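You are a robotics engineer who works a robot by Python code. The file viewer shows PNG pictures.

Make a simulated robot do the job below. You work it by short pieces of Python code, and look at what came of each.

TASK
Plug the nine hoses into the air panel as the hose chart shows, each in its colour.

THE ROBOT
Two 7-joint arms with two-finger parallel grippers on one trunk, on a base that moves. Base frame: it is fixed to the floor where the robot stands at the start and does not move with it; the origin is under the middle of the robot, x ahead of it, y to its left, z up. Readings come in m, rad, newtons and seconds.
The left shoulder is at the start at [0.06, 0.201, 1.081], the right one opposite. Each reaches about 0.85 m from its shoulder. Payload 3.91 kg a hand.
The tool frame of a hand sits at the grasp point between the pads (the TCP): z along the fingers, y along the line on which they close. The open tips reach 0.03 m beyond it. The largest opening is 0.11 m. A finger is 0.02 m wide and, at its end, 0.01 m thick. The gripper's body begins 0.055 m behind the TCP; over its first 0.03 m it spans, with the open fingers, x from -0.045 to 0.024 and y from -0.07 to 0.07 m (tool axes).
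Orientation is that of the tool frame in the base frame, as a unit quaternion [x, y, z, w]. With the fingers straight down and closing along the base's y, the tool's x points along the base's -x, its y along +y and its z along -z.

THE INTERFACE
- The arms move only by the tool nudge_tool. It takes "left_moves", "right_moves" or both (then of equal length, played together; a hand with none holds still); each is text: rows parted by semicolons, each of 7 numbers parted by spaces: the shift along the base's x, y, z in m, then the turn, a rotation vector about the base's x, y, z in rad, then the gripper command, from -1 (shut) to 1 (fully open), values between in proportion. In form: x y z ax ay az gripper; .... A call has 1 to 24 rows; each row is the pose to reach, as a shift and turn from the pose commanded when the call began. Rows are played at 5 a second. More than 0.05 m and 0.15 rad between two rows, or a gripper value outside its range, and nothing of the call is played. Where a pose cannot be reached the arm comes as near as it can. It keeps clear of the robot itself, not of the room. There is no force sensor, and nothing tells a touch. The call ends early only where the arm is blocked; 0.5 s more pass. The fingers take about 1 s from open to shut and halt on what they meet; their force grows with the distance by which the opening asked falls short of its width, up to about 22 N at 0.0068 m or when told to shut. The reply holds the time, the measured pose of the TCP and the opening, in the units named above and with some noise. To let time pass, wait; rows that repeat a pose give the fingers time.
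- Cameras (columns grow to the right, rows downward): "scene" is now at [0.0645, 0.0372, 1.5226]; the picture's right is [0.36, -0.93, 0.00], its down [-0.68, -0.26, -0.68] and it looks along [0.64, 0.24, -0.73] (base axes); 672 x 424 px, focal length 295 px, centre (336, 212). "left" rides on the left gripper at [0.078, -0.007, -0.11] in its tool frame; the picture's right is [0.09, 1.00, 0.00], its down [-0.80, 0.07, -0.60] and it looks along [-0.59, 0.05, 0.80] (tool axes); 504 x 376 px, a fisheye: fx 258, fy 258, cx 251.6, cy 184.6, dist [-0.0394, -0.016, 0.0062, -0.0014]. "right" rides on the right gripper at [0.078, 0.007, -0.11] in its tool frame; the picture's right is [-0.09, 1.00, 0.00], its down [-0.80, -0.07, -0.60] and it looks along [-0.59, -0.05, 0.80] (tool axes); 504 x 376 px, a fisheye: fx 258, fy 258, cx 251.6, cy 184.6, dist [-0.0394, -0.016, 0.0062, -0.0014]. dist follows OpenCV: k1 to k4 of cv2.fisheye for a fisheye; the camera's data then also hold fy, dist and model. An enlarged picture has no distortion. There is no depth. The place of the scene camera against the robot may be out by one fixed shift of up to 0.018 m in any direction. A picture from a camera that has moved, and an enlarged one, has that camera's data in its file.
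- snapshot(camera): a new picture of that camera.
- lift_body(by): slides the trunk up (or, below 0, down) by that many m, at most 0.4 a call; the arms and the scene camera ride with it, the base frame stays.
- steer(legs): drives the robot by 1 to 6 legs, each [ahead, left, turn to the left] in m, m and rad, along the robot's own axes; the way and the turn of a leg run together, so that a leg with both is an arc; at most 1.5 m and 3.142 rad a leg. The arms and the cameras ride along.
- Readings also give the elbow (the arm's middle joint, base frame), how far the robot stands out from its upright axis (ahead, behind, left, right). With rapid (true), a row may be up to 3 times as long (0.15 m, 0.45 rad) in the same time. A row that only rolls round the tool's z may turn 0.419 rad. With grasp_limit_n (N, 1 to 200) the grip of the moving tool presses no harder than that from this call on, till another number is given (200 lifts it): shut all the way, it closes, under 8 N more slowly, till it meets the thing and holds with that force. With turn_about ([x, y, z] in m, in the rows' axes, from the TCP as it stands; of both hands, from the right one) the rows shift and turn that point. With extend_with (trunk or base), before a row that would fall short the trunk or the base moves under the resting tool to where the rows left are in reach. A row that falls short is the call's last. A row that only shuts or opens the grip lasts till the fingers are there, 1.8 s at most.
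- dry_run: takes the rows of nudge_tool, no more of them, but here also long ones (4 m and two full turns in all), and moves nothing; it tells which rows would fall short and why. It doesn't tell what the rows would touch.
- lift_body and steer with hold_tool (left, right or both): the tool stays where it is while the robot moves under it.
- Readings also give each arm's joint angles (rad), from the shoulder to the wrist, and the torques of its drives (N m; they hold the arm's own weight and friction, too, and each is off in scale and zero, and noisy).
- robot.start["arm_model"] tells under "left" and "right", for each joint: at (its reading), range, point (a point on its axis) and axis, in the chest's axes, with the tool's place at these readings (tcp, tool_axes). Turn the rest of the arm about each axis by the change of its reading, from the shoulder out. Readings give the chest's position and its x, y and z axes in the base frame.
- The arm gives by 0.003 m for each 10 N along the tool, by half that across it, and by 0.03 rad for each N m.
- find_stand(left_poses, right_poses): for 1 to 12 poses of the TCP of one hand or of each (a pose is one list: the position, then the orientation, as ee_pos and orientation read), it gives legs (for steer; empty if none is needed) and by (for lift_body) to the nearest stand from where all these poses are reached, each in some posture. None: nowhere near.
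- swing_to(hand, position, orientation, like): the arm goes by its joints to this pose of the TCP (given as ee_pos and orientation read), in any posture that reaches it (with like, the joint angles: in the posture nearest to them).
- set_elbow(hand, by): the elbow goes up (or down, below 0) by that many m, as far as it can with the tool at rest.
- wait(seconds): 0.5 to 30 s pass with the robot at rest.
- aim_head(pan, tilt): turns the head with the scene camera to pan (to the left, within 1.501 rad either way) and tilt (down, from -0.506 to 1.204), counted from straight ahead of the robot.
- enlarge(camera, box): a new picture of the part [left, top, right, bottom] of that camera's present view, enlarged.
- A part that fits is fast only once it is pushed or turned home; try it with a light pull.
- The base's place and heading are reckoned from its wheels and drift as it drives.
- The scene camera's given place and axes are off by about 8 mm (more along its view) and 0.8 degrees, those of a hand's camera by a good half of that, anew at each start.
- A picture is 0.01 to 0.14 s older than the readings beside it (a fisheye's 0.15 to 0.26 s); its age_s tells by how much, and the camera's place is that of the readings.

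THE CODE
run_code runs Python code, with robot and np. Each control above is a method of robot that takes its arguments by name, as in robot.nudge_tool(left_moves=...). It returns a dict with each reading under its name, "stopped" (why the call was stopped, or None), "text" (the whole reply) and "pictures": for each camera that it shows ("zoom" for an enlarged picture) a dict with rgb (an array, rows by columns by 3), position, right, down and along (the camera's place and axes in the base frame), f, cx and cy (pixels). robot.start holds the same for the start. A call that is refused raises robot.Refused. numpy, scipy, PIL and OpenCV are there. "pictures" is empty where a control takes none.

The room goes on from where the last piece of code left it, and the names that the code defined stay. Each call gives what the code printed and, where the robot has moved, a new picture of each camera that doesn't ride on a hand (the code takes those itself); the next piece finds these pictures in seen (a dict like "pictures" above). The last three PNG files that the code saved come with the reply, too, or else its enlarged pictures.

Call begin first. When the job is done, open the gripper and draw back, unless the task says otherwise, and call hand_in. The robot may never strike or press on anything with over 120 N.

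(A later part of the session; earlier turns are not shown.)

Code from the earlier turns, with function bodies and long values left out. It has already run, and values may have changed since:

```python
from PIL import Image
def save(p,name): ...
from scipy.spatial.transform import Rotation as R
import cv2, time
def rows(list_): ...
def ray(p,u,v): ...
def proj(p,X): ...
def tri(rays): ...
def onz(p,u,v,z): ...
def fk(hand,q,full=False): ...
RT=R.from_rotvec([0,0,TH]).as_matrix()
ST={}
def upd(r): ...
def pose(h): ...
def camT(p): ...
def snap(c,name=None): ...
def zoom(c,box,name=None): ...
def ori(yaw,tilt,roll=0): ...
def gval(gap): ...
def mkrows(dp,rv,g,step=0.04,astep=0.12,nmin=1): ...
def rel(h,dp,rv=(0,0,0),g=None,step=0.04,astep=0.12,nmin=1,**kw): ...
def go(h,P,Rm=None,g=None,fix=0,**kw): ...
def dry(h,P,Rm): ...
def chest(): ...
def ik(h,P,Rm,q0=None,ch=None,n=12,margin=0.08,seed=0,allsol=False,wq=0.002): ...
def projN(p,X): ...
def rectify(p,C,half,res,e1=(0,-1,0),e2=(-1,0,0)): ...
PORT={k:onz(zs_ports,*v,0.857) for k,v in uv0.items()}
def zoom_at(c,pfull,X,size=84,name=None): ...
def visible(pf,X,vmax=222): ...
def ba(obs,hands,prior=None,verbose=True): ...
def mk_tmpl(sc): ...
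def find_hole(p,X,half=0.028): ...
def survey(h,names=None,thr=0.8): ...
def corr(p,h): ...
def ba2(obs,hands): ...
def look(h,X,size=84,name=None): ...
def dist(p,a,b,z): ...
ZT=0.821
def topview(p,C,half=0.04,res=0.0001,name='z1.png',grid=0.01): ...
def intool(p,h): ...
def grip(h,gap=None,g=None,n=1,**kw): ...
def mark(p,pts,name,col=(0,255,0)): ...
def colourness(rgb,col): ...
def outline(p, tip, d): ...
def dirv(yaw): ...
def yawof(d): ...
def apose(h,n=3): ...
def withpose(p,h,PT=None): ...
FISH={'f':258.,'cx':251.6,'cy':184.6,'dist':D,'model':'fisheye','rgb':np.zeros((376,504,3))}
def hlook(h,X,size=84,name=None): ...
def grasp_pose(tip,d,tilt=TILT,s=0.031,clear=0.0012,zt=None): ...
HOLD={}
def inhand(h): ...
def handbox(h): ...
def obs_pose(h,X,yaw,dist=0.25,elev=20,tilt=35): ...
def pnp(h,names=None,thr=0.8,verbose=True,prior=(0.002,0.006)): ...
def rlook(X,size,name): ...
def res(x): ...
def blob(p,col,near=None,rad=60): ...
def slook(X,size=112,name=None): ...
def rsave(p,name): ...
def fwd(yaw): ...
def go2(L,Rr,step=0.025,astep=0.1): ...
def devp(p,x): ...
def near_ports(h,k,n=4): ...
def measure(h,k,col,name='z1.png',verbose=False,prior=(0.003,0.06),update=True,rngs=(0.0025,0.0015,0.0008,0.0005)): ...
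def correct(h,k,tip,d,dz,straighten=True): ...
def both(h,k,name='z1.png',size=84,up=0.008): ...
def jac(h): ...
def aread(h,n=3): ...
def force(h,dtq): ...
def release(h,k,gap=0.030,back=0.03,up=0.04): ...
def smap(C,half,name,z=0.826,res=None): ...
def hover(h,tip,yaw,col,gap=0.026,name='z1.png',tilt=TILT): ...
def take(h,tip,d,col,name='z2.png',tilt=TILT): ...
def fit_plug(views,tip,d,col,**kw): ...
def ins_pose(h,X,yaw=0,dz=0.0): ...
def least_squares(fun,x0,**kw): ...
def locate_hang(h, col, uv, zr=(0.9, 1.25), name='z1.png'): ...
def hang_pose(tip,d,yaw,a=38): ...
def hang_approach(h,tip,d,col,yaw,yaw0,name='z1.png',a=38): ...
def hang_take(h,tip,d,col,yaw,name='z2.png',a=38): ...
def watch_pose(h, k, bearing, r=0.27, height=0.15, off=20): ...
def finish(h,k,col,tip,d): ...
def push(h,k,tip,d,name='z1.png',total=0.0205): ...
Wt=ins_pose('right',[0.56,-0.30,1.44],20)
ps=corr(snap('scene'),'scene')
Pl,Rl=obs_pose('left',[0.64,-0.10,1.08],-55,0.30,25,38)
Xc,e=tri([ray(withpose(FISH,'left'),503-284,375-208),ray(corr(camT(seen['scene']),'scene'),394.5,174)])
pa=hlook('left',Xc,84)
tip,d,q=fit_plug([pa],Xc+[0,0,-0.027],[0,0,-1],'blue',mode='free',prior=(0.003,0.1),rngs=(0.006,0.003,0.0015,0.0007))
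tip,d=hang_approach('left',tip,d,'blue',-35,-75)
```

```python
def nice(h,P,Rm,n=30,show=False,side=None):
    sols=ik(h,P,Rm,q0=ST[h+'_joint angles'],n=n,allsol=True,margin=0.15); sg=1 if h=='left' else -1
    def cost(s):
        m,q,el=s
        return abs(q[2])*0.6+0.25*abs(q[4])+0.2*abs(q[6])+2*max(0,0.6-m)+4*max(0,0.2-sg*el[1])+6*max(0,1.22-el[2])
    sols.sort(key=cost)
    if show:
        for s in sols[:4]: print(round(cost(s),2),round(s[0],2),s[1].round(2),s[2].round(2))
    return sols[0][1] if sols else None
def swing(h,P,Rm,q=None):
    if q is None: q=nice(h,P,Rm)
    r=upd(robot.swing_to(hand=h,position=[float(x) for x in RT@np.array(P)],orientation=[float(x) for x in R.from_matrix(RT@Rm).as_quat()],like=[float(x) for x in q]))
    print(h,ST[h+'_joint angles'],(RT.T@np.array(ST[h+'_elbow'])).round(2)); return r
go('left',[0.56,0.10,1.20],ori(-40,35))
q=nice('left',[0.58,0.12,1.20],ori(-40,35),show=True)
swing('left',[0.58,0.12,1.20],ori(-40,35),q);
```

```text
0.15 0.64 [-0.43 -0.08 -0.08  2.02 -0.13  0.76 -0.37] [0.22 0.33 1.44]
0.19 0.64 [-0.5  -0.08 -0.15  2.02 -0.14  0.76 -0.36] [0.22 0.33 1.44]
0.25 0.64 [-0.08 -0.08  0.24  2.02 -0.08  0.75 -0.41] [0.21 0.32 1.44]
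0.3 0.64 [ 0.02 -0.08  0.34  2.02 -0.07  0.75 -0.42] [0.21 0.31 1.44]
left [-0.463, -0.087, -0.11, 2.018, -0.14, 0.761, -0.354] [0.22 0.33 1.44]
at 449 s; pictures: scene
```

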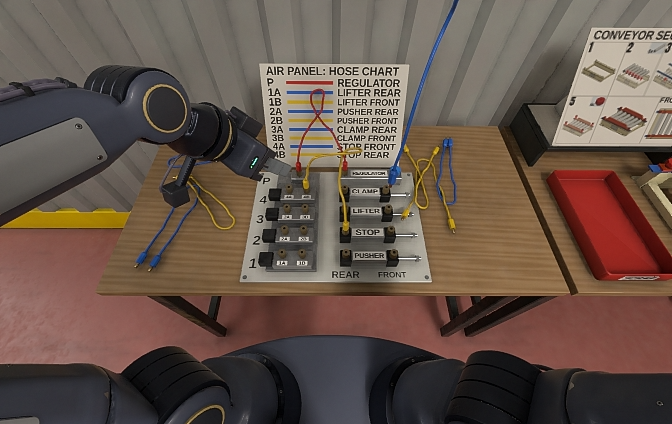

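```python
P,Rm,tt=hang_pose(tip,d,-40)
go('left',P-0.05*fwd(-40),Rm,step=0.025); apose('left',2)
pa=hlook('left',tip-0.022*d,84); tip,d,q=fit_plug([pa],tip,d,'blue',mode='free',prior=(0.002,0.03),rngs=(0.005,0.003,0.0015,0.0007)); print(tip,d,q)
hang_take('left',tip,d,'blue',-40)
go2(ins_pose('left',[0.63,0.02,1.12],-25),ins_pose('right',[0.62,-0.19,1.32],35))
A=ins_pose('right',[0.73,-0.15,1.10],75); print(dry('right',*A))
go2(ins_pose('left',[0.66,0.10,1.10],-10),A)
print(ST['left_joint angles'],ST['right_joint angles'])
rsave(snap('left'),'left.png')
```

```text
[ 0.6212 -0.1045  1.0804] [-0.1649  0.0469 -0.9852] (63, 63)
e [-0.1 -0.4 -0. ] (59, 55)
gap 0.0142 (array([ 0.0188, -0.0001,  0.0477]), array([0.6282, 0.    , 0.7781])) (35, 30)
every row is in reach
[-0.742, 0.168, -0.311, 2.049, -0.822, 0.525, 0.789] [-0.377, 0.541, -0.698, 1.449, 0.78, 1.26, -1.819]
at 461 s; pictures: scene, z2.png, left.png
```

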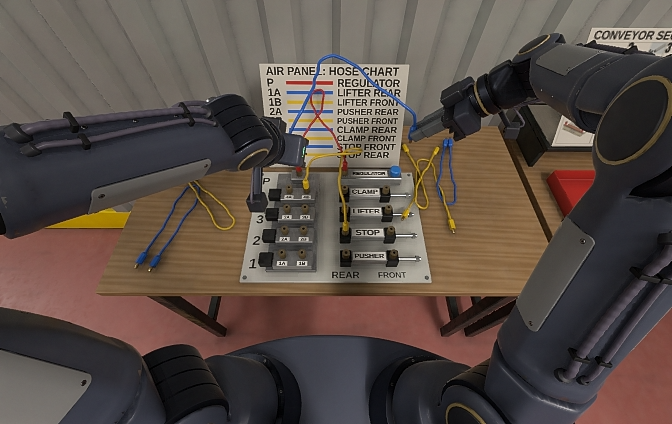

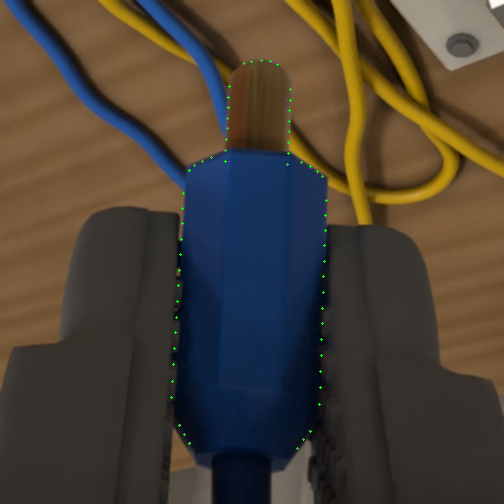

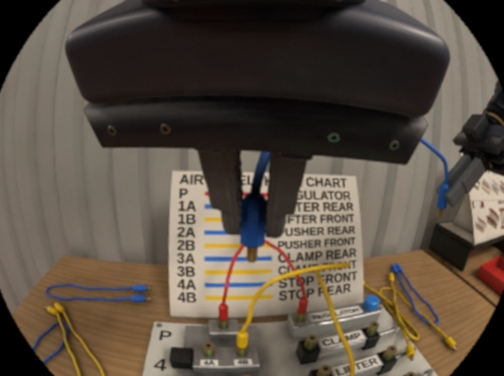

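```python
W=watch_pose('left','CLR',-32,0.29,0.16); print(W[0])
go2(W,ins_pose('right',PORT['CLR']-0.085*fwd(70),70,0.045),step=0.02)
rsave(hlook('left',PORT['CLR']+[0,0,0.06],150),'left.png')
go('right',*ins_pose('right',PORT['CLR'],70,0.028),step=0.012)
go('right',*ins_pose('right',PORT['CLR'],70,0.013),step=0.012)
tip,d=measure('right','CLR','blue','z1.png'); print(ST['right_joint angles'])
```

```text
[0.6549 0.1165 1.0044]
off mm [-0.2  0.2 12.8] lean deg [-0.5 -1. ] (77, 65) vs held [ 0.7  1.  -1. ] devs [array([ 0. , -0.7, -1.2, -1.9,  0.5, -0.3]), array([ 0.4, -0.3, -1.8, -1.8,  1.4,  1. ])]
[-0.347, 0.995, -0.466, 1.511, 1.182, 0.761, -2.061]
at 468 s; pictures: scene, left.png, z1.png
```

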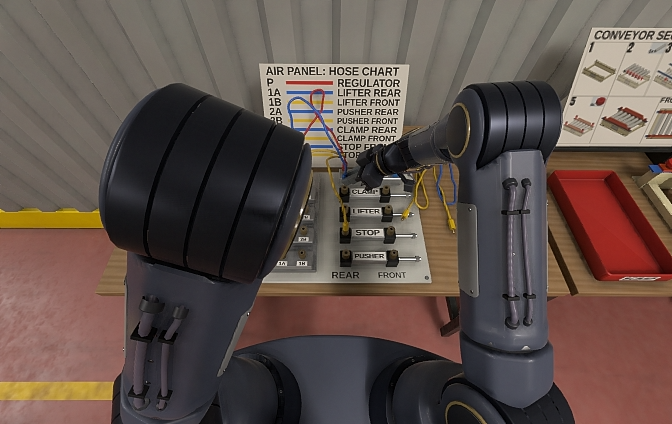

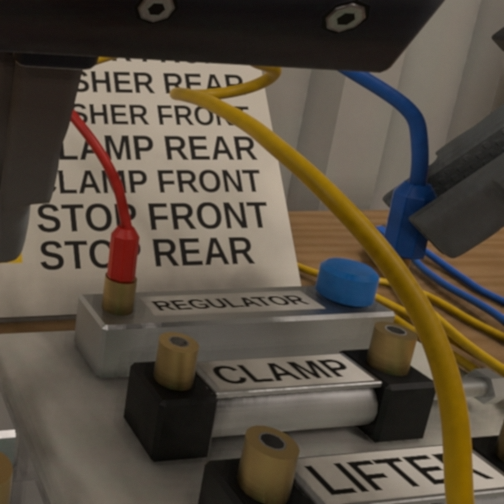

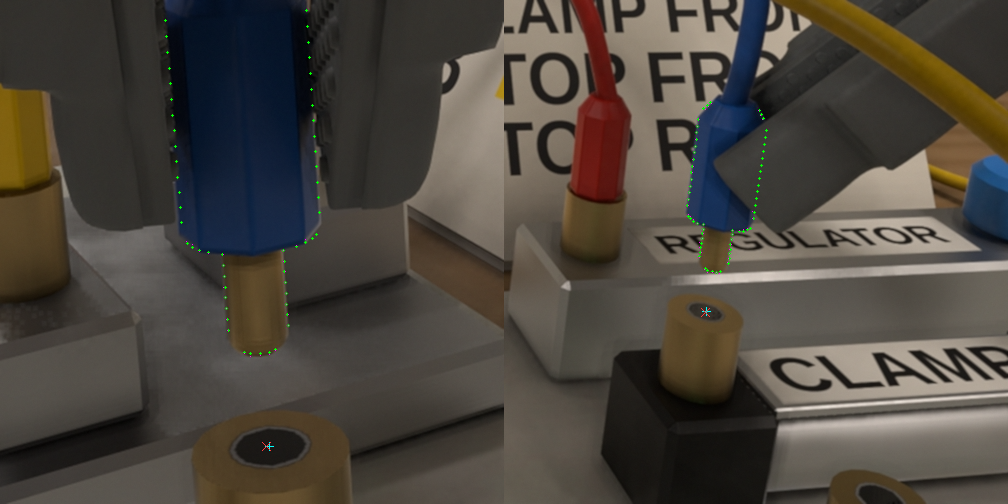

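```python
ok=finish('right','CLR','blue',tip,d)
if ok:
    release('right','CLR',back=0.05,up=0.03)
    go('right',pose('right')[0]-0.06*fwd(70)+[0,0,0.03],None); 
    rsave(hlook('left',PORT['CLR']+[0,0,0.03],120),'left.png')
```

```text
off mm [0.3 0.3 3.9] lean deg [0.2 0.2] (76, 58) vs held [-0.4 -0.8  0.4] devs [array([-0.5, -0.2, -0.7, -1. ,  0.7,  0.5]), array([ 0.4, -0.7, -1.7, -0.4,  1.5,  1.8])]
5.0:4.4/-3N 11.0:9.1/-7N 15.0:11.1/-14N 18.0:13.0/-11N 20.5:13.1/-15N 13.4:12.9/0N 12.2:12.8/5N HOME
at 487 s; pictures: scene, z1.png, z2.png, left.png
```

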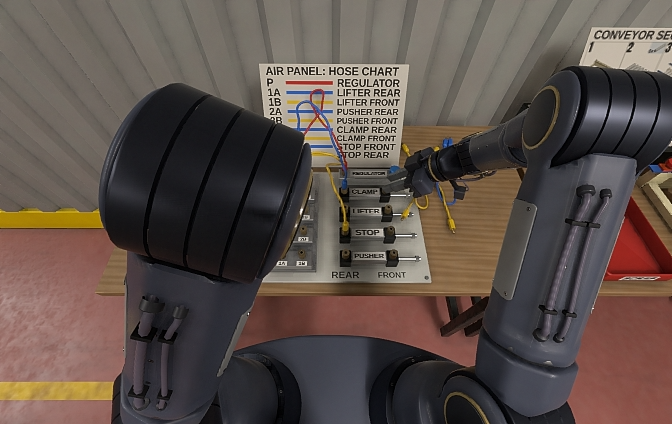

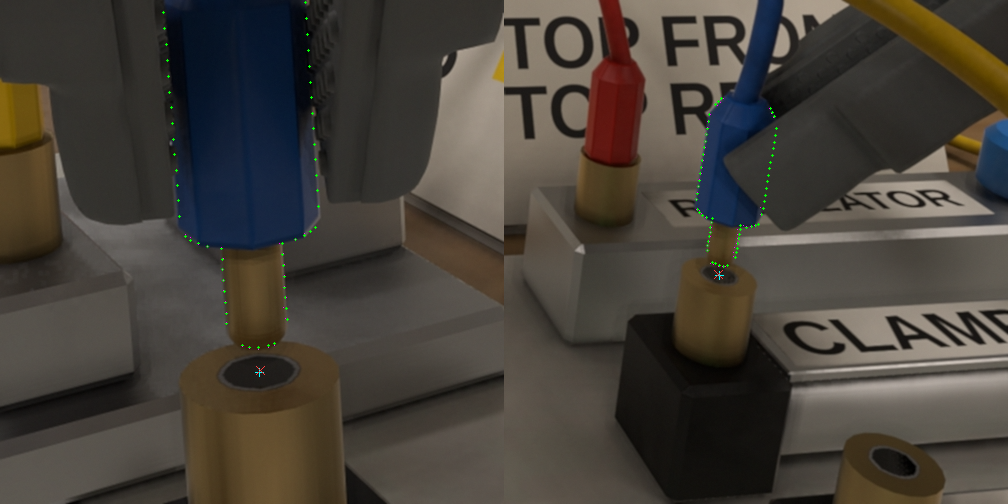

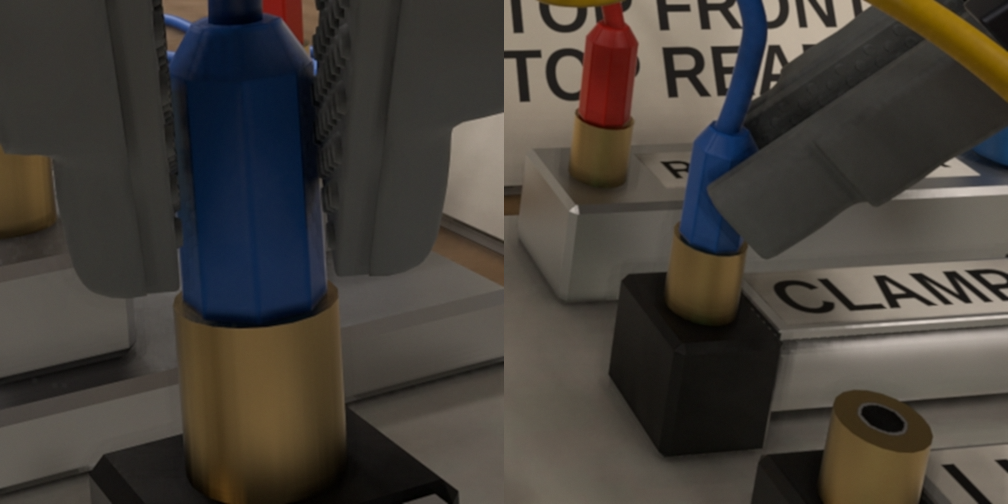

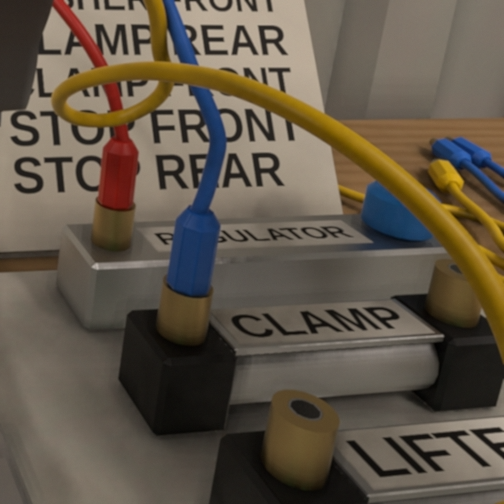

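```python
go('left',*ins_pose('left',PORT['3A'],-35,0.05),step=0.02)
grip('right',0.06)
go('right',[0.62,-0.20,1.03],ori(55,35))
Rp=obs_pose('right',PORT['3A'],46,0.37,27,33); print(Rp[0],dry('right',*Rp))
go('right',*Rp)
go('left',*ins_pose('left',PORT['3A'],-35,0.013),step=0.015)
tip,d=measure('left','3A','blue','z1.png'); print(ST['left_joint angles'],ST['right_joint angles'])
```

```text
[ 0.5615 -0.0096  1.0023] every row is in reach
go err right [-0.0044  0.0001  0.0028] 0.011440364323182628
off mm [-1.2  2.1 13.2] lean deg [ 1.8 -1.2] (58, 50) vs held [-2.2  1.4  1.5] devs [array([-1.1,  0.3, -0.7, -2. ,  0.6,  0.6]), array([-1.1, -0.7, -0.7, -1.7, -0.9, -1.4])]
[-0.658, 0.955, -0.972, 2.039, -1.232, -0.757, 0.855] [-0.853, 0.536, -0.456, 2.286, 1.792, 0.112, -2.149]
at 494 s; pictures: scene, z1.png
```

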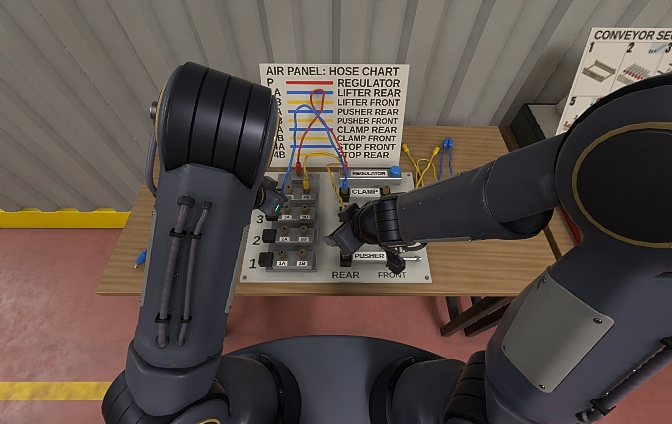

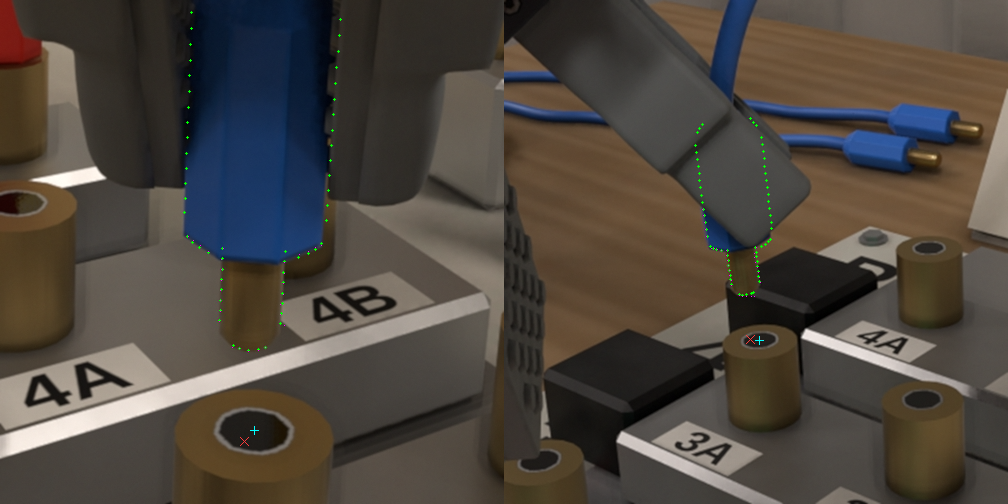

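```python
ok=finish('left','3A','blue',tip,d)
if ok:
    release('left','3A',back=0.04,up=0.04)
    go('right',[0.53,-0.14,1.08],ori(40,30))
    go2(([0.56,0.42,1.12],ori(-25,15)),([0.56,-0.40,1.12],ori(25,15)),step=0.04)
    zoom('scene',[240,80,440,290],'z3.png')
```

```text
off mm [-1.2 -0.4  4.5] lean deg [-1.   0.7] (58, 47) vs held [-0.6  0.3  0. ] devs [array([-1.2,  0.5, -0.7, -1.4,  0.9, -0.5]), array([-1. , -0.7, -0.7, -1.1, -0.4, -1.5])]
off mm [-1.  -0.3  3.7] lean deg [-0.3  0.4] (57, 50) vs held [ 0. -0. -0.] devs [array([-1.2, -0.1, -0.1, -1. ,  1.4, -1.1]), array([-1. , -0.8, -0.8, -0.7, -0.3, -1.4])]
5.0:4.7/-2N 11.0:6.9/-6N 15.0:9.3/-13N 18.0:12.2/-12N 20.5:12.3/-19N 12.6:12.2/13N HOME
at 518 s; pictures: scene, z1.png, z2.png, z3.png
```

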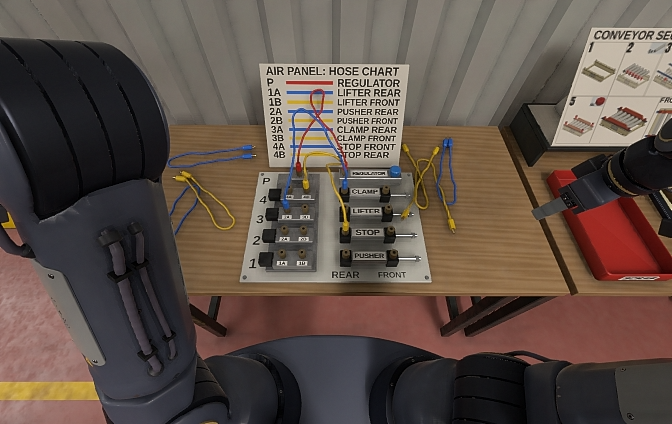

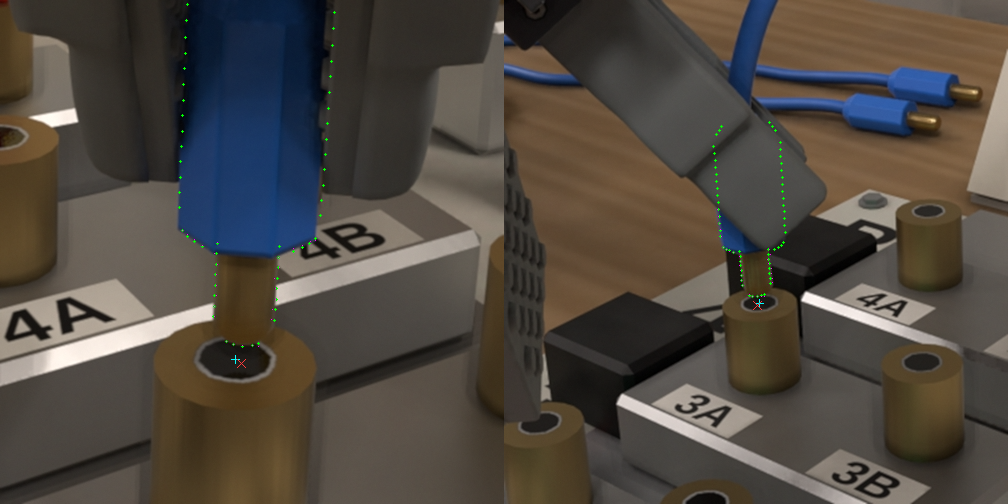

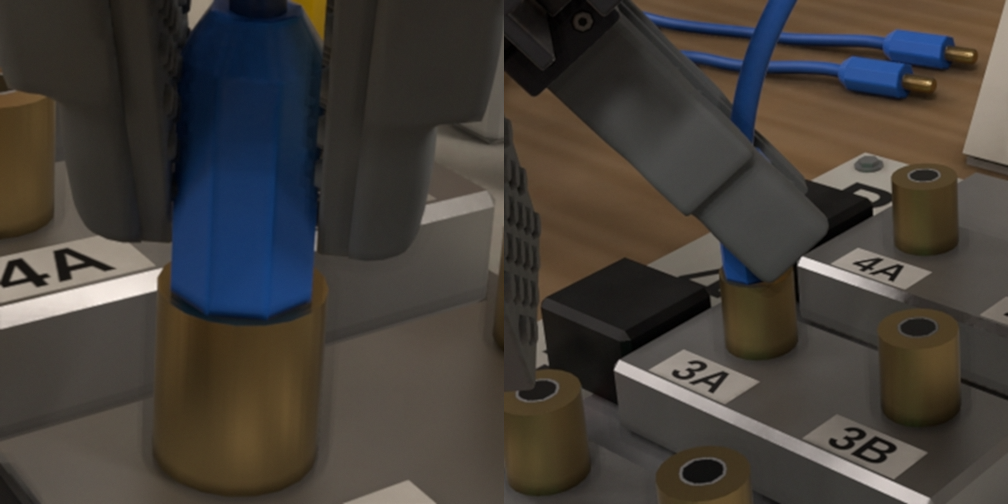

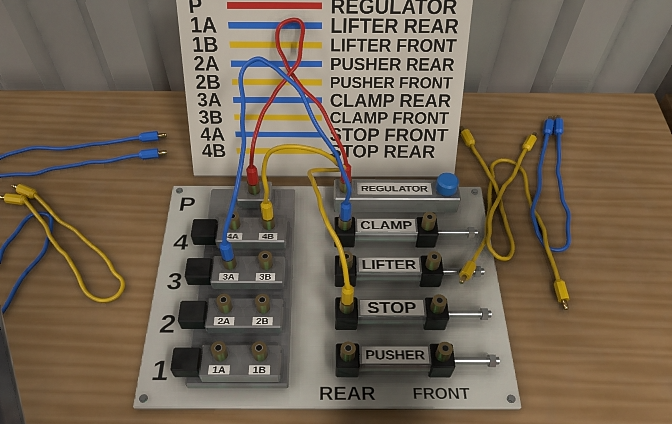

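```python
def hose_at(h,G,col,z=0.8245,name='z1.png',half=0.05,size=130):
    pa=hlook(h,[G[0],G[1],z],size); im,Gd=rectify(pa,[G[0],G[1],z],half,0.0002)
    m=colourness(im,col)>0.5; pts=Gd[m][:,:2]; dd=np.linalg.norm(pts-np.array(G[:2]),axis=1)
    c=pts[np.argmin(dd)]; 
    for i in range(3): sel=pts[np.linalg.norm(pts-c,axis=1)<0.011]; c=sel.mean(0)
    w,V=np.linalg.eigh(np.cov(sel.T)); t=V[:,1]*np.sign(V[0,1]); yaw=np.degrees(np.arctan2(t[1],t[0]))
    im,_=topview(pa,[G[0],G[1],z],half,0.0002,None); n=im.shape[0]//2
    cv2.drawMarker(im,(int(n-(c[1]-G[1])/0.0002),int(n-(c[0]-G[0])/0.0002)),(0,255,0),cv2.MARKER_CROSS,15,2); Image.fromarray(im).save(name)
    print(c,round(yaw,1)); return c,yaw
swing('left',[0.70,0.40,1.02],ori(30,0))
grip('left',0.05)
go('left',[0.73,0.405,0.92],ori(35,-10)); apose('left',1)
c,yaw=hose_at('left',[0.715,0.395],'yellow')
```

```text
left [0.26, 0.604, -0.086, 1.347, -0.321, 1.096, 0.326] [0.42 0.34 1.37]
[0.7231 0.3848] 37.4
at 524 s; pictures: scene, z1.png
```

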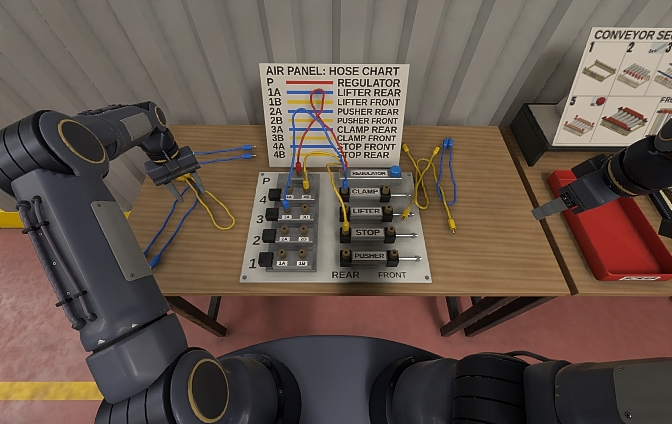

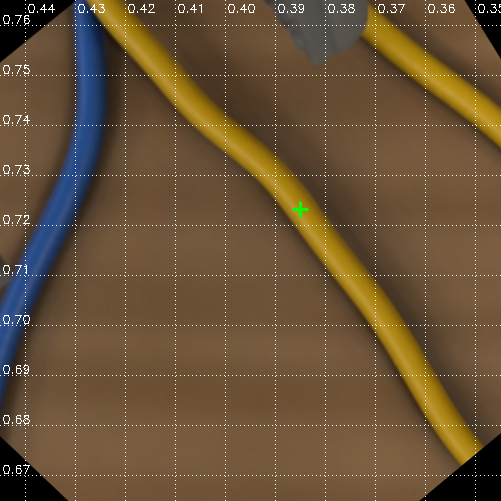

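```python
def hose_grab(h,c,yaw,gap=0.022,tilt=0,ztip=0.8220):
    grip(h,gap); Rm=ori(yaw,tilt); 
    low=max((Rm@np.array([x,0,0.03]))[2]*-1 for x in(-0.01,0.01)); mid=Rm@np.array([0,0,0.026])
    P=np.array([c[0]-mid[0],c[1]-mid[1],ztip+low])
    go(h,P+[0,0,0.025],Rm,step=0.02); apose(h,1)
    go(h,P,Rm,step=0.006); print('at',((apose(h,1)[0]-P)*1000).round(1))
    print('gap',grip(h,g=-1,grasp_limit_n=12))
hose_grab('left',[0.732,0.393],42)
rel('left',[0,0,0.03],step=0.01); print(ST['left_finger_gap'])
go('left',[0.72,0.40,1.05],ori(42,0),step=0.02)
zoom('scene',[90,90,330,290],'z1.png')
go('left',[0.62,0.38,1.27],ori(20,10),step=0.02); upd(robot.wait(seconds=2))
```

```text
at [0.1 0.4 0. ]
gap 0.0058
0.0057
at 539 s; pictures: scene, z1.png
```

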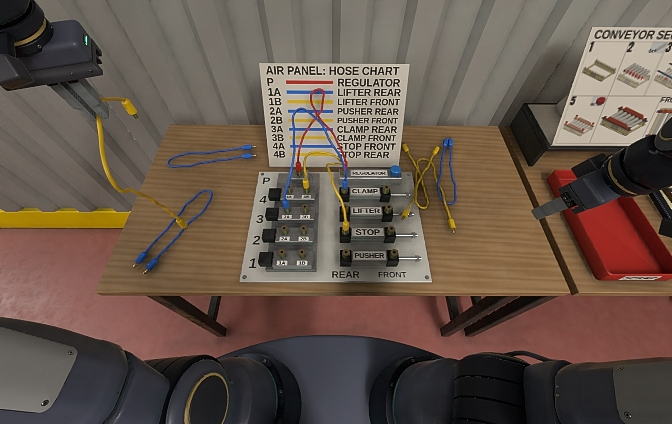

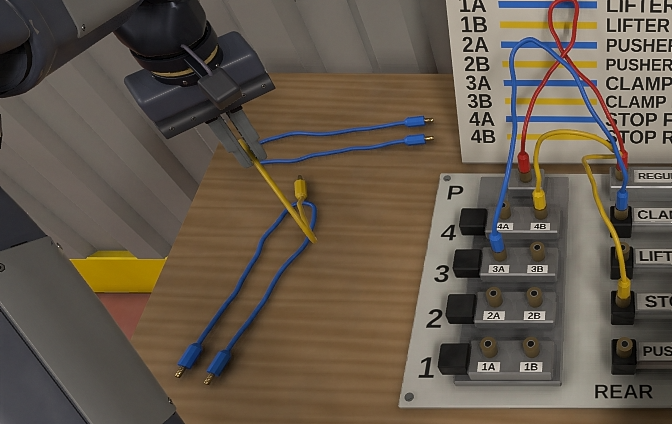

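```python
pf=withpose(snap('left','left.png'),'left'); ps=corr(snap('scene'),'scene')
for z in(0.9,0.95,1.0,1.05): X=onz(ps,181,222,z); print(X,proj(pf,X))
zoom('scene',[60,80,260,280],'z1.png');
```

```text
[0.6326 0.4009 0.9   ] [260.9702  39.9218]
[0.6034 0.3702 0.95  ] [252.1078  24.718 ]
[0.5741 0.3396 1.    ] [240.2744   5.3773]
[0.5449 0.309  1.05  ] [224.081  -19.3674]
at 539 s; pictures: left.png, z1.png
```

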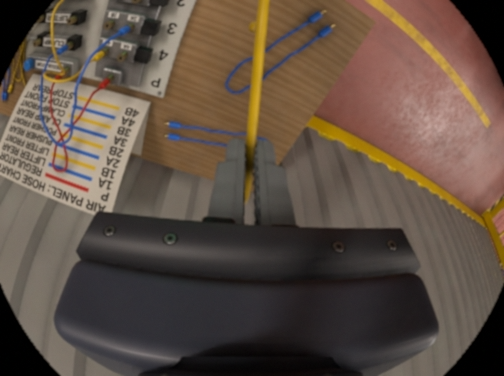

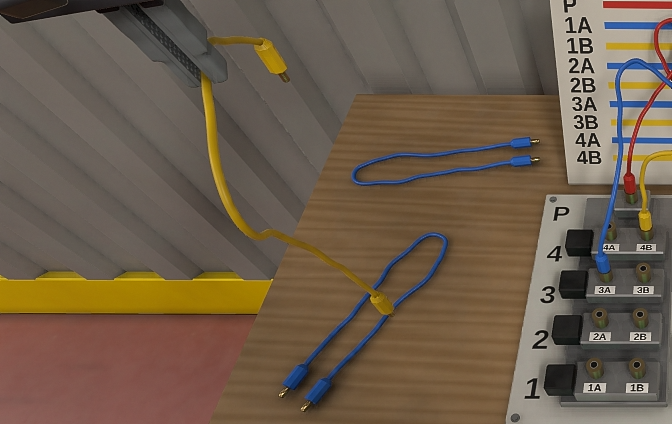

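```python
print(ST['left_joint angles'])
go('left',[0.68,0.37,1.27],ori(20,0),step=0.02)
print(ST['text'].split('left joints allow')[1][:60])
for y in(100,170): print(y,dry('left',[0.68,0.37,1.27],ori(y,0)))
for y in(-70,-158): print(y,dry('left',[0.68,0.37,1.27],ori(y,0)))
```

```text
[0.045, 0.11, -0.061, 1.309, -0.379, 1.497, 0.195]
 a turn about the tool's z of: [3.316, -2.967]
trunk travel 
100 every row is in reach
170 every row is in reach
-70 every row is in reach
-158 every row is in reach
at 540 s; pictures: scene
```

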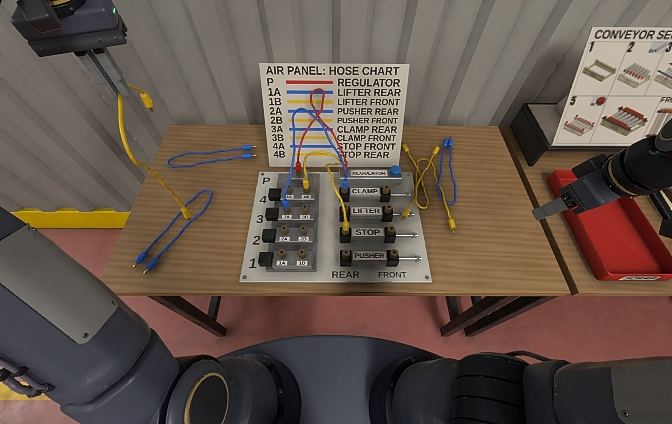

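```python
go('left',[0.68,0.36,1.27],ori(95,0),astep=0.1)
go('left',[0.68,0.35,1.25],ori(170,0),astep=0.1); upd(robot.wait(seconds=2))
zoom('scene',[60,60,300,290],'z1.png')
go('left',[0.68,0.35,1.08],ori(170,0),step=0.015)
zoom('scene',[80,100,300,290],'z2.png');
```

```text
at 554 s; pictures: scene, z1.png, z2.png
```

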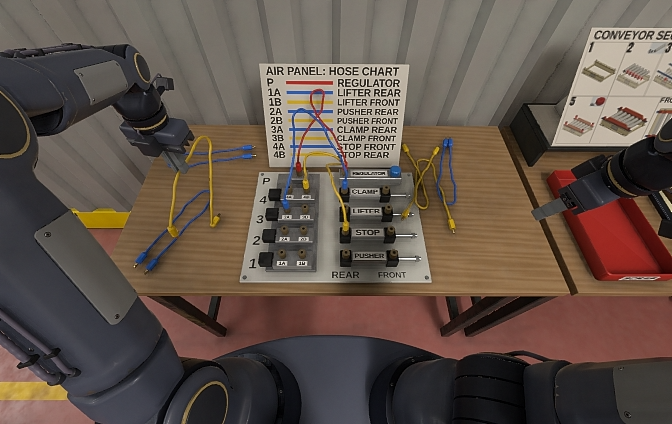

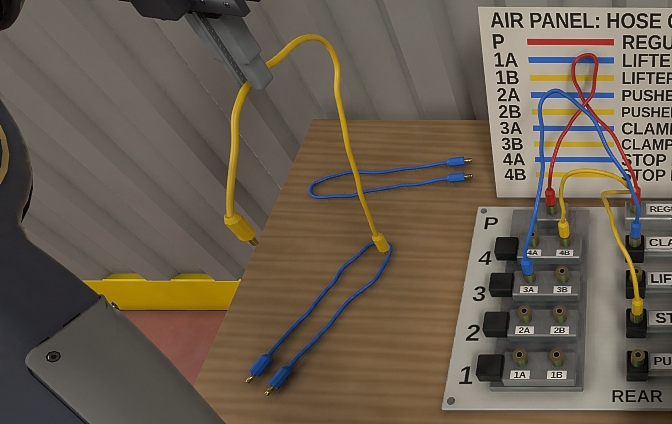

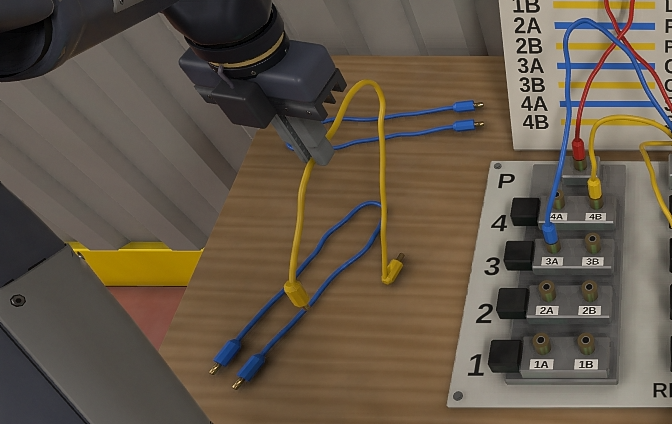

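```python
go('left',[0.66,0.36,0.96],ori(172,0),step=0.015)
zoom('scene',[100,130,300,290],'z1.png')
go('left',[0.70,0.365,0.89],ori(175,0),step=0.01)
go('left',[0.71,0.365,0.862],ori(175,0),step=0.01)
grip('left',0.03,grasp_limit_n=200)
rel('left',[0,0,0.10],step=0.025)
zoom('scene',[100,130,300,290],'z2.png')
go('left',[0.62,0.42,1.10],ori(90,0))
go('left',[0.55,0.58,1.15],ori(0,0))
smap([0.72,0.40],0.22,'z3.png');
```

```text
at 570 s; pictures: scene, z1.png, z2.png, z3.png
```

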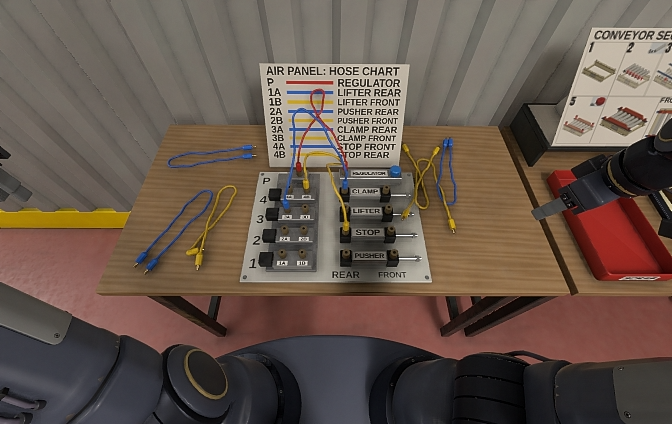

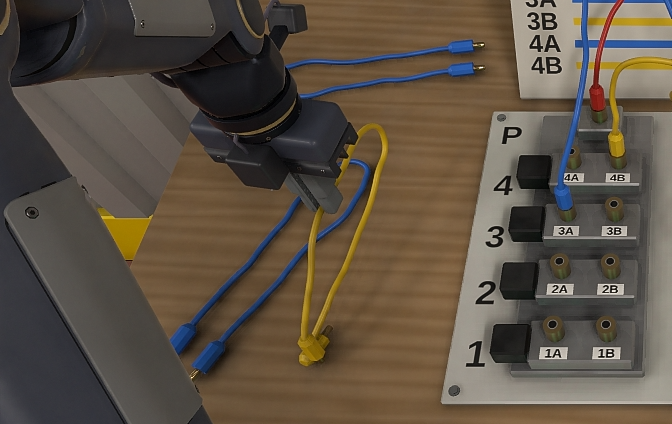

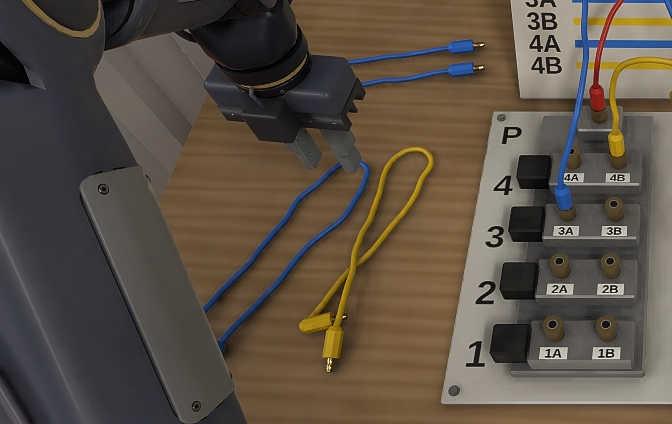

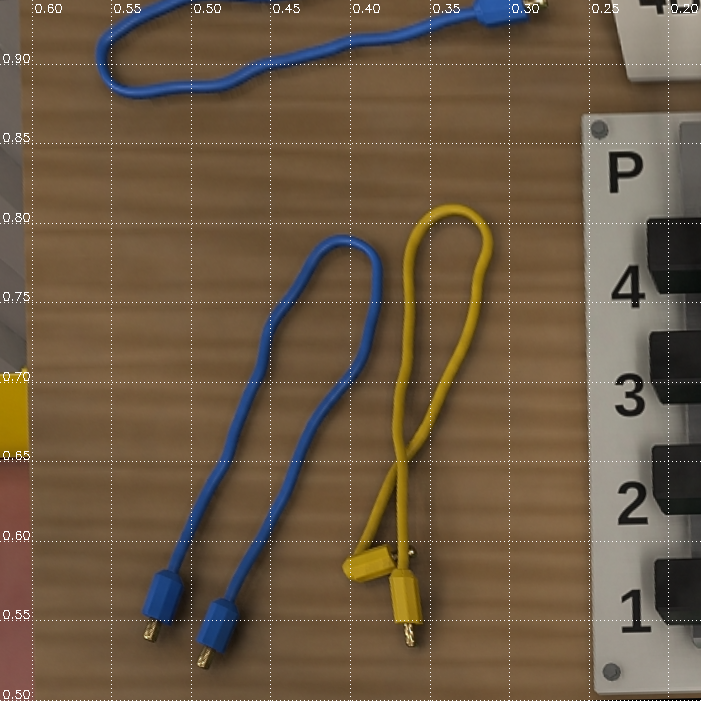

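```python
swing('left',[0.56,0.38,1.05],ori(0,-20))
tip,d=hover('left',[0.535,0.363],5,'yellow',0.024)
```

```text
left [0.3, 0.391, -0.012, 1.648, -0.433, 1.374, -0.106] [0.37 0.34 1.41]
[0.5329 0.3641 0.829 ] -0.8 (52, 44) [0.358, 1.052, -0.061, 1.223, -0.414, 1.604, -0.024]
at 576 s; pictures: scene, z1.png
```

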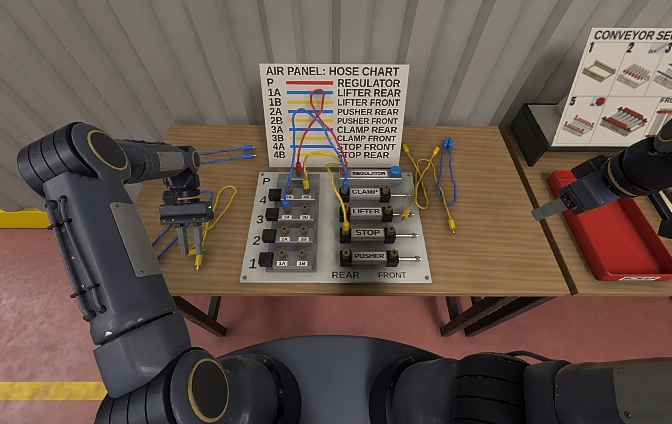

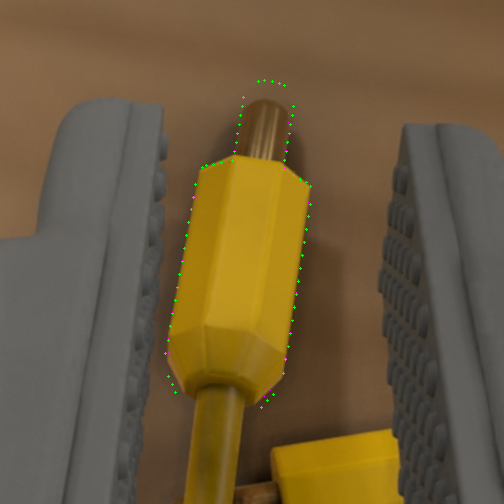

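```python
def slope_pose(tip,d,a=40,clear=0.0012,wmin=0.005,zt=None):
    pitch=np.degrees(np.arcsin(-d[2])); Rm=ori(yawof(d),-(90-a-pitch)); ar=np.radians(a); zt=ZT if zt is None else zt
    for w in np.arange(wmin,0.016,0.0002):
        tt=np.array([0.01-w,0,0.03])+(0.0137+0.004+w*np.sin(ar))*np.array([np.sin(ar),0,np.cos(ar)])
        P=np.array(tip)-Rm@tt
        if min((P+Rm@np.array([x,0,0.03]))[2] for x in(-0.01,0.01))>=zt+clear: break
    return P,Rm,tt,w
pa=hlook('left',tip-0.022*d,84)
P0,T0=pose('left')
go('left',[0.565,0.375,0.885],ori(-55,-10),step=0.02); apose('left',2)
pb=hlook('left',tip-0.022*d,84)
d0=dirv(0)*np.cos(0.3)+[0,0,-np.sin(0.3)]
tip,d,q=fit_plug([pa,pb],[0.5345,0.364,0.8245],d0,'yellow',mode='free',prior=(0.005,0.2),name='z1.png',rngs=(0.004,0.002,0.001,0.0006)); print(tip,d,q,np.degrees(np.arcsin(-d[2])))
print(slope_pose(tip,d))
```

```text
[0.5334 0.3639 0.8223] [-0.9668  0.0065 -0.2555] (85, 79) 14.801642143345372
(array([0.5741, 0.3637, 0.8526]), array([[-0.8171,  0.0067, -0.5764],
       [ 0.0055,  1.    ,  0.0039],
       [ 0.5764,  0.    , -0.8172]]), array([0.0159, 0.    , 0.0482]), np.float64(0.009399999999999992))
at 580 s; pictures: scene, z1.png
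```

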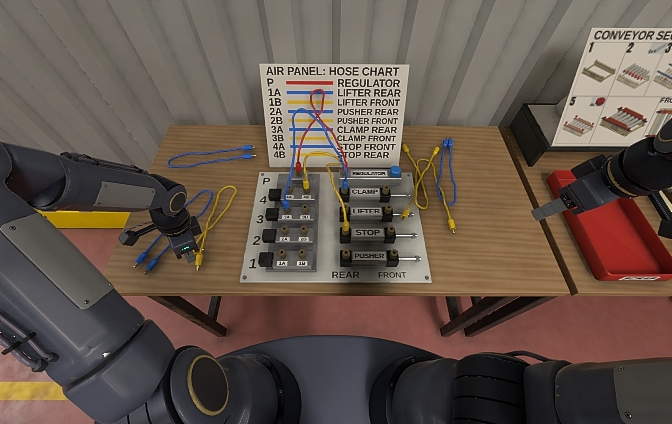

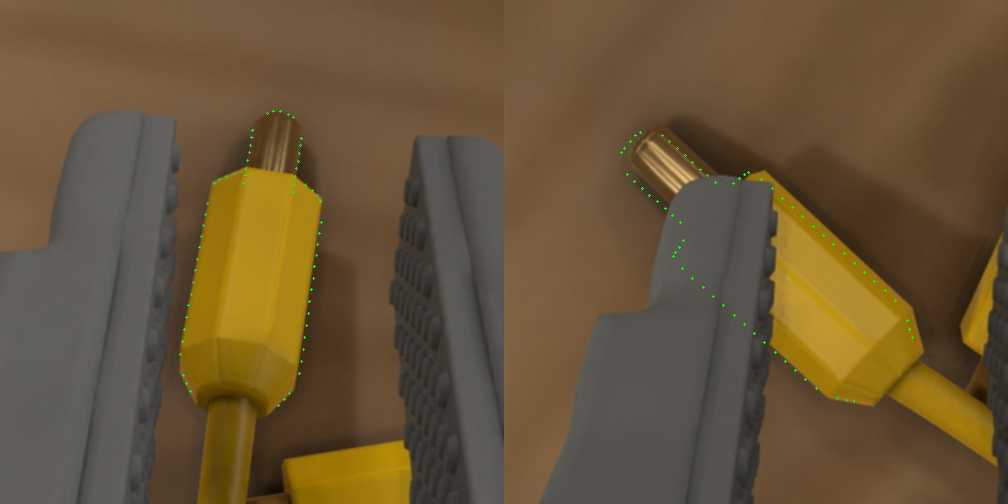

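```python
def slope_take(h,tip,d,col,name='z2.png',zt=None,a=40):
    P,Rm,tt,w=slope_pose(tip,d,zt=zt,a=a); print('w',w)
    go(h,P+[0,0,0.035],Rm,step=0.02)
    go(h,P+[0,0,0.014],Rm,step=0.01); apose(h,1)
    pa=hlook(h,tip-0.022*d,84); t2,d2,q=fit_plug([pa],tip,d,col,mode='free',prior=(0.001,0.015),rngs=(0.003,0.0015,0.0007)); print(t2,d2,q)
    t2[2]=tip[2]; P,Rm,tt,w=slope_pose(t2,d2,zt=zt,a=a)
    go(h,P,Rm,step=0.006); print('at',((apose(h,1)[0]-P)*1000).round(1))
    grip(h,g=-1); Pt,Tt=apose(h,1)
    dd=Tt.T@d2; dd[1]=0; dd/=np.linalg.norm(dd); HOLD[h]=(tt,dd)
    t_,d_=inhand(h); pa=hlook(h,t_-0.022*d_,84)
    t3,d3,q=fit_plug([pa],t_,d_,col,mode='free',prior=(0.001,0.02),kinds=('pin','cone','sh','tip'),rngs=(0.003,0.0015,0.001),name=name)
    HOLD[h]=(Tt.T@(t3-Pt),dd); print('gap',ST[h+'_finger_gap'],HOLD[h],q)
rel('left',[0,0,0.03])
tip=np.array([0.5338,0.3639,0.824]); d=dirv(-0.4)*np.cos(0.28)+[0,0,-np.sin(0.28)]
slope_take('left',tip,d,'yellow')
rel('left',[0,0,0.03],step=0.01)
rel('left',[0.02,0.0,0.15],step=0.025)
go('left',*ins_pose('left',[0.58,0.36,1.20],0),step=0.02,astep=0.09)
Wt=ins_pose('left',[0.56,0.30,1.46],-15); print(dry('left',*Wt))
go('left',*Wt,step=0.02)
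upd(robot.wait(seconds=3))
```

```text
w 0.006199999999999998
[0.5351 0.3649 0.8218] [-0.9599  0.0107 -0.2802] (63, 61)
at [-1.7  0.3 -1.5]
gap 0.0138 (array([ 0.0166, -0.0001,  0.0472]), array([0.6433, 0.    , 0.7656])) (35, 32)
every row is in reach
at 599 s; pictures: scene, z2.png
```

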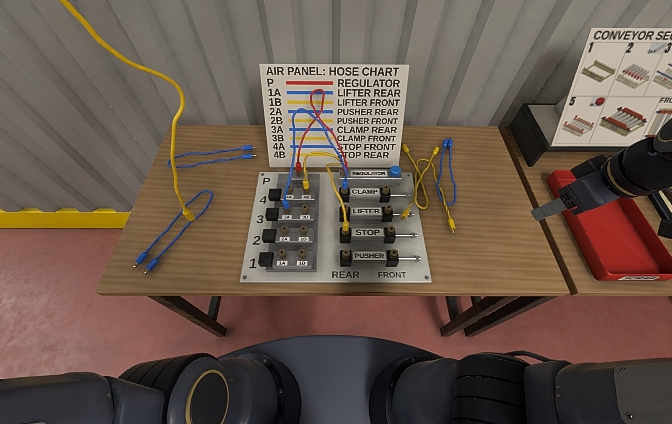

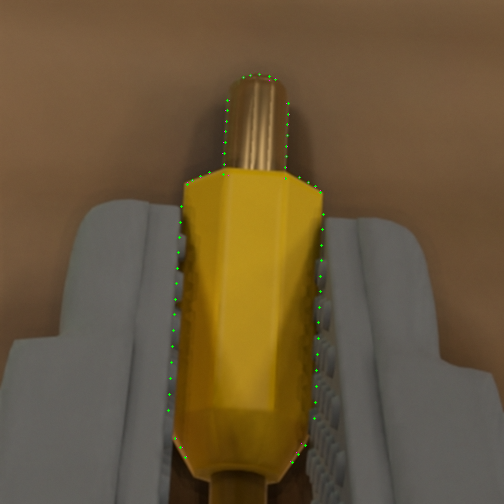

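```python
rel('left',[0.04,-0.12,0.0],step=0.015)
Pr,Rr=obs_pose('right',[0.60,0.15,1.11],62,0.32,25,38); print(Pr)
grip('right',0.05)
swing('right',[0.55,-0.22,1.2],ori(45,35))
go('right',Pr,Rr); upd(robot.wait(seconds=2))
rsave(snap('right'),'right.png')
```

```text
[0.529  0.0046 1.2097]
right [0.037, -0.25, -0.014, 2.025, 0.14, 0.955, -0.963] [ 0.16 -0.31  1.43]
at 611 s; pictures: scene, right.png
```

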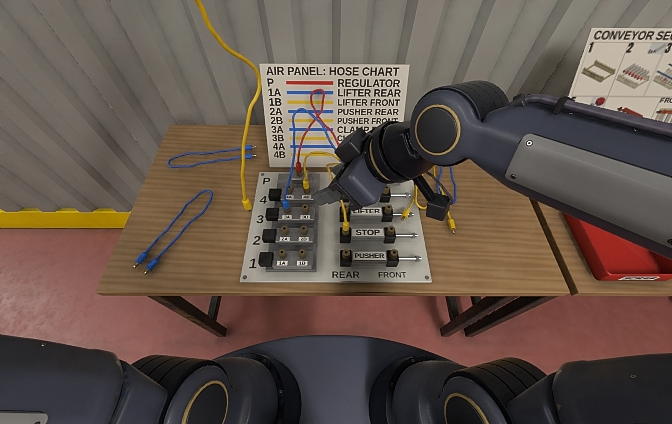

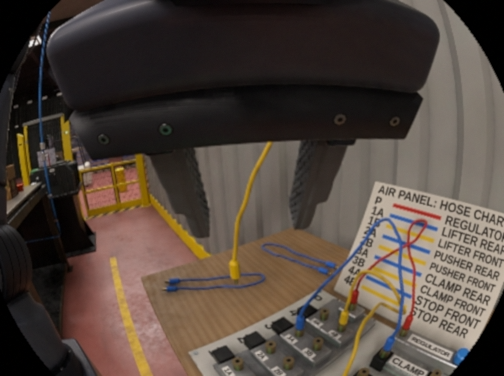

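```python
def locate2(h,col,uvh,uvs):
    Xc,e=tri([ray(withpose(FISH,h),503-uvh[0],375-uvh[1]),ray(corr(snap('scene'),'scene'),*uvs)]); print(Xc,e)
    pa=hlook(h,Xc,84)
    tip,d,q=fit_plug([pa],Xc+[0,0,-0.027],[0,0,-1],col,mode='free',prior=(0.003,0.1),rngs=(0.006,0.003,0.0015,0.0007)); print(tip,d,q)
    return tip,d
tip,d=locate2('right','yellow',(234,268),(246,204))
tip,d=hang_approach('right',tip,d,'yellow',45,82)
hang_take('right',tip,d,'yellow',45)
print(ST['left_joint angles'],ST['right_joint angles'])
```

```text
[0.6093 0.1999 1.0261] [0.0014315824665758342, 0.0014315824665759441]
[0.6118 0.2028 0.9962] [ 0.0077 -0.0081 -0.9999] (61, 51)
[0.6105 0.2067 0.9932] [-0.0068 -0.0702 -0.9975] (70, 61)
Traceback (most recent call last):
  File "code83", line 9, in <module>
    hang_take('right',tip,d,'yellow',45)
    ~~~~~~~~~^^^^^^^^^^^^^^^^^^^^^^^^^^^
  File "code57", line 19, in hang_take
    tip,d,q=fit_plug([pa],tip,d,col,mode='free',prior=(0.002,0.03)); e=Tt.T@(tip-Pt)-tt; print('e',(e*1000).round(1),q)
            ~~~~~~~~^^^^^^^^^^^^^^^^^^^^^^^^^^^^^^^^^^^^^^^^^^^^^^^
  File "code55", line 8, in fit_plug
    raise RuntimeError('bad fit %s %s %s'%(t,dd,q))
RuntimeError: bad fit [0.6098 0.2077 0.994 ] [-0.0234 -0.0576 -0.9981] (12, 10)
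at 621 s; pictures: scene, z1.png
```

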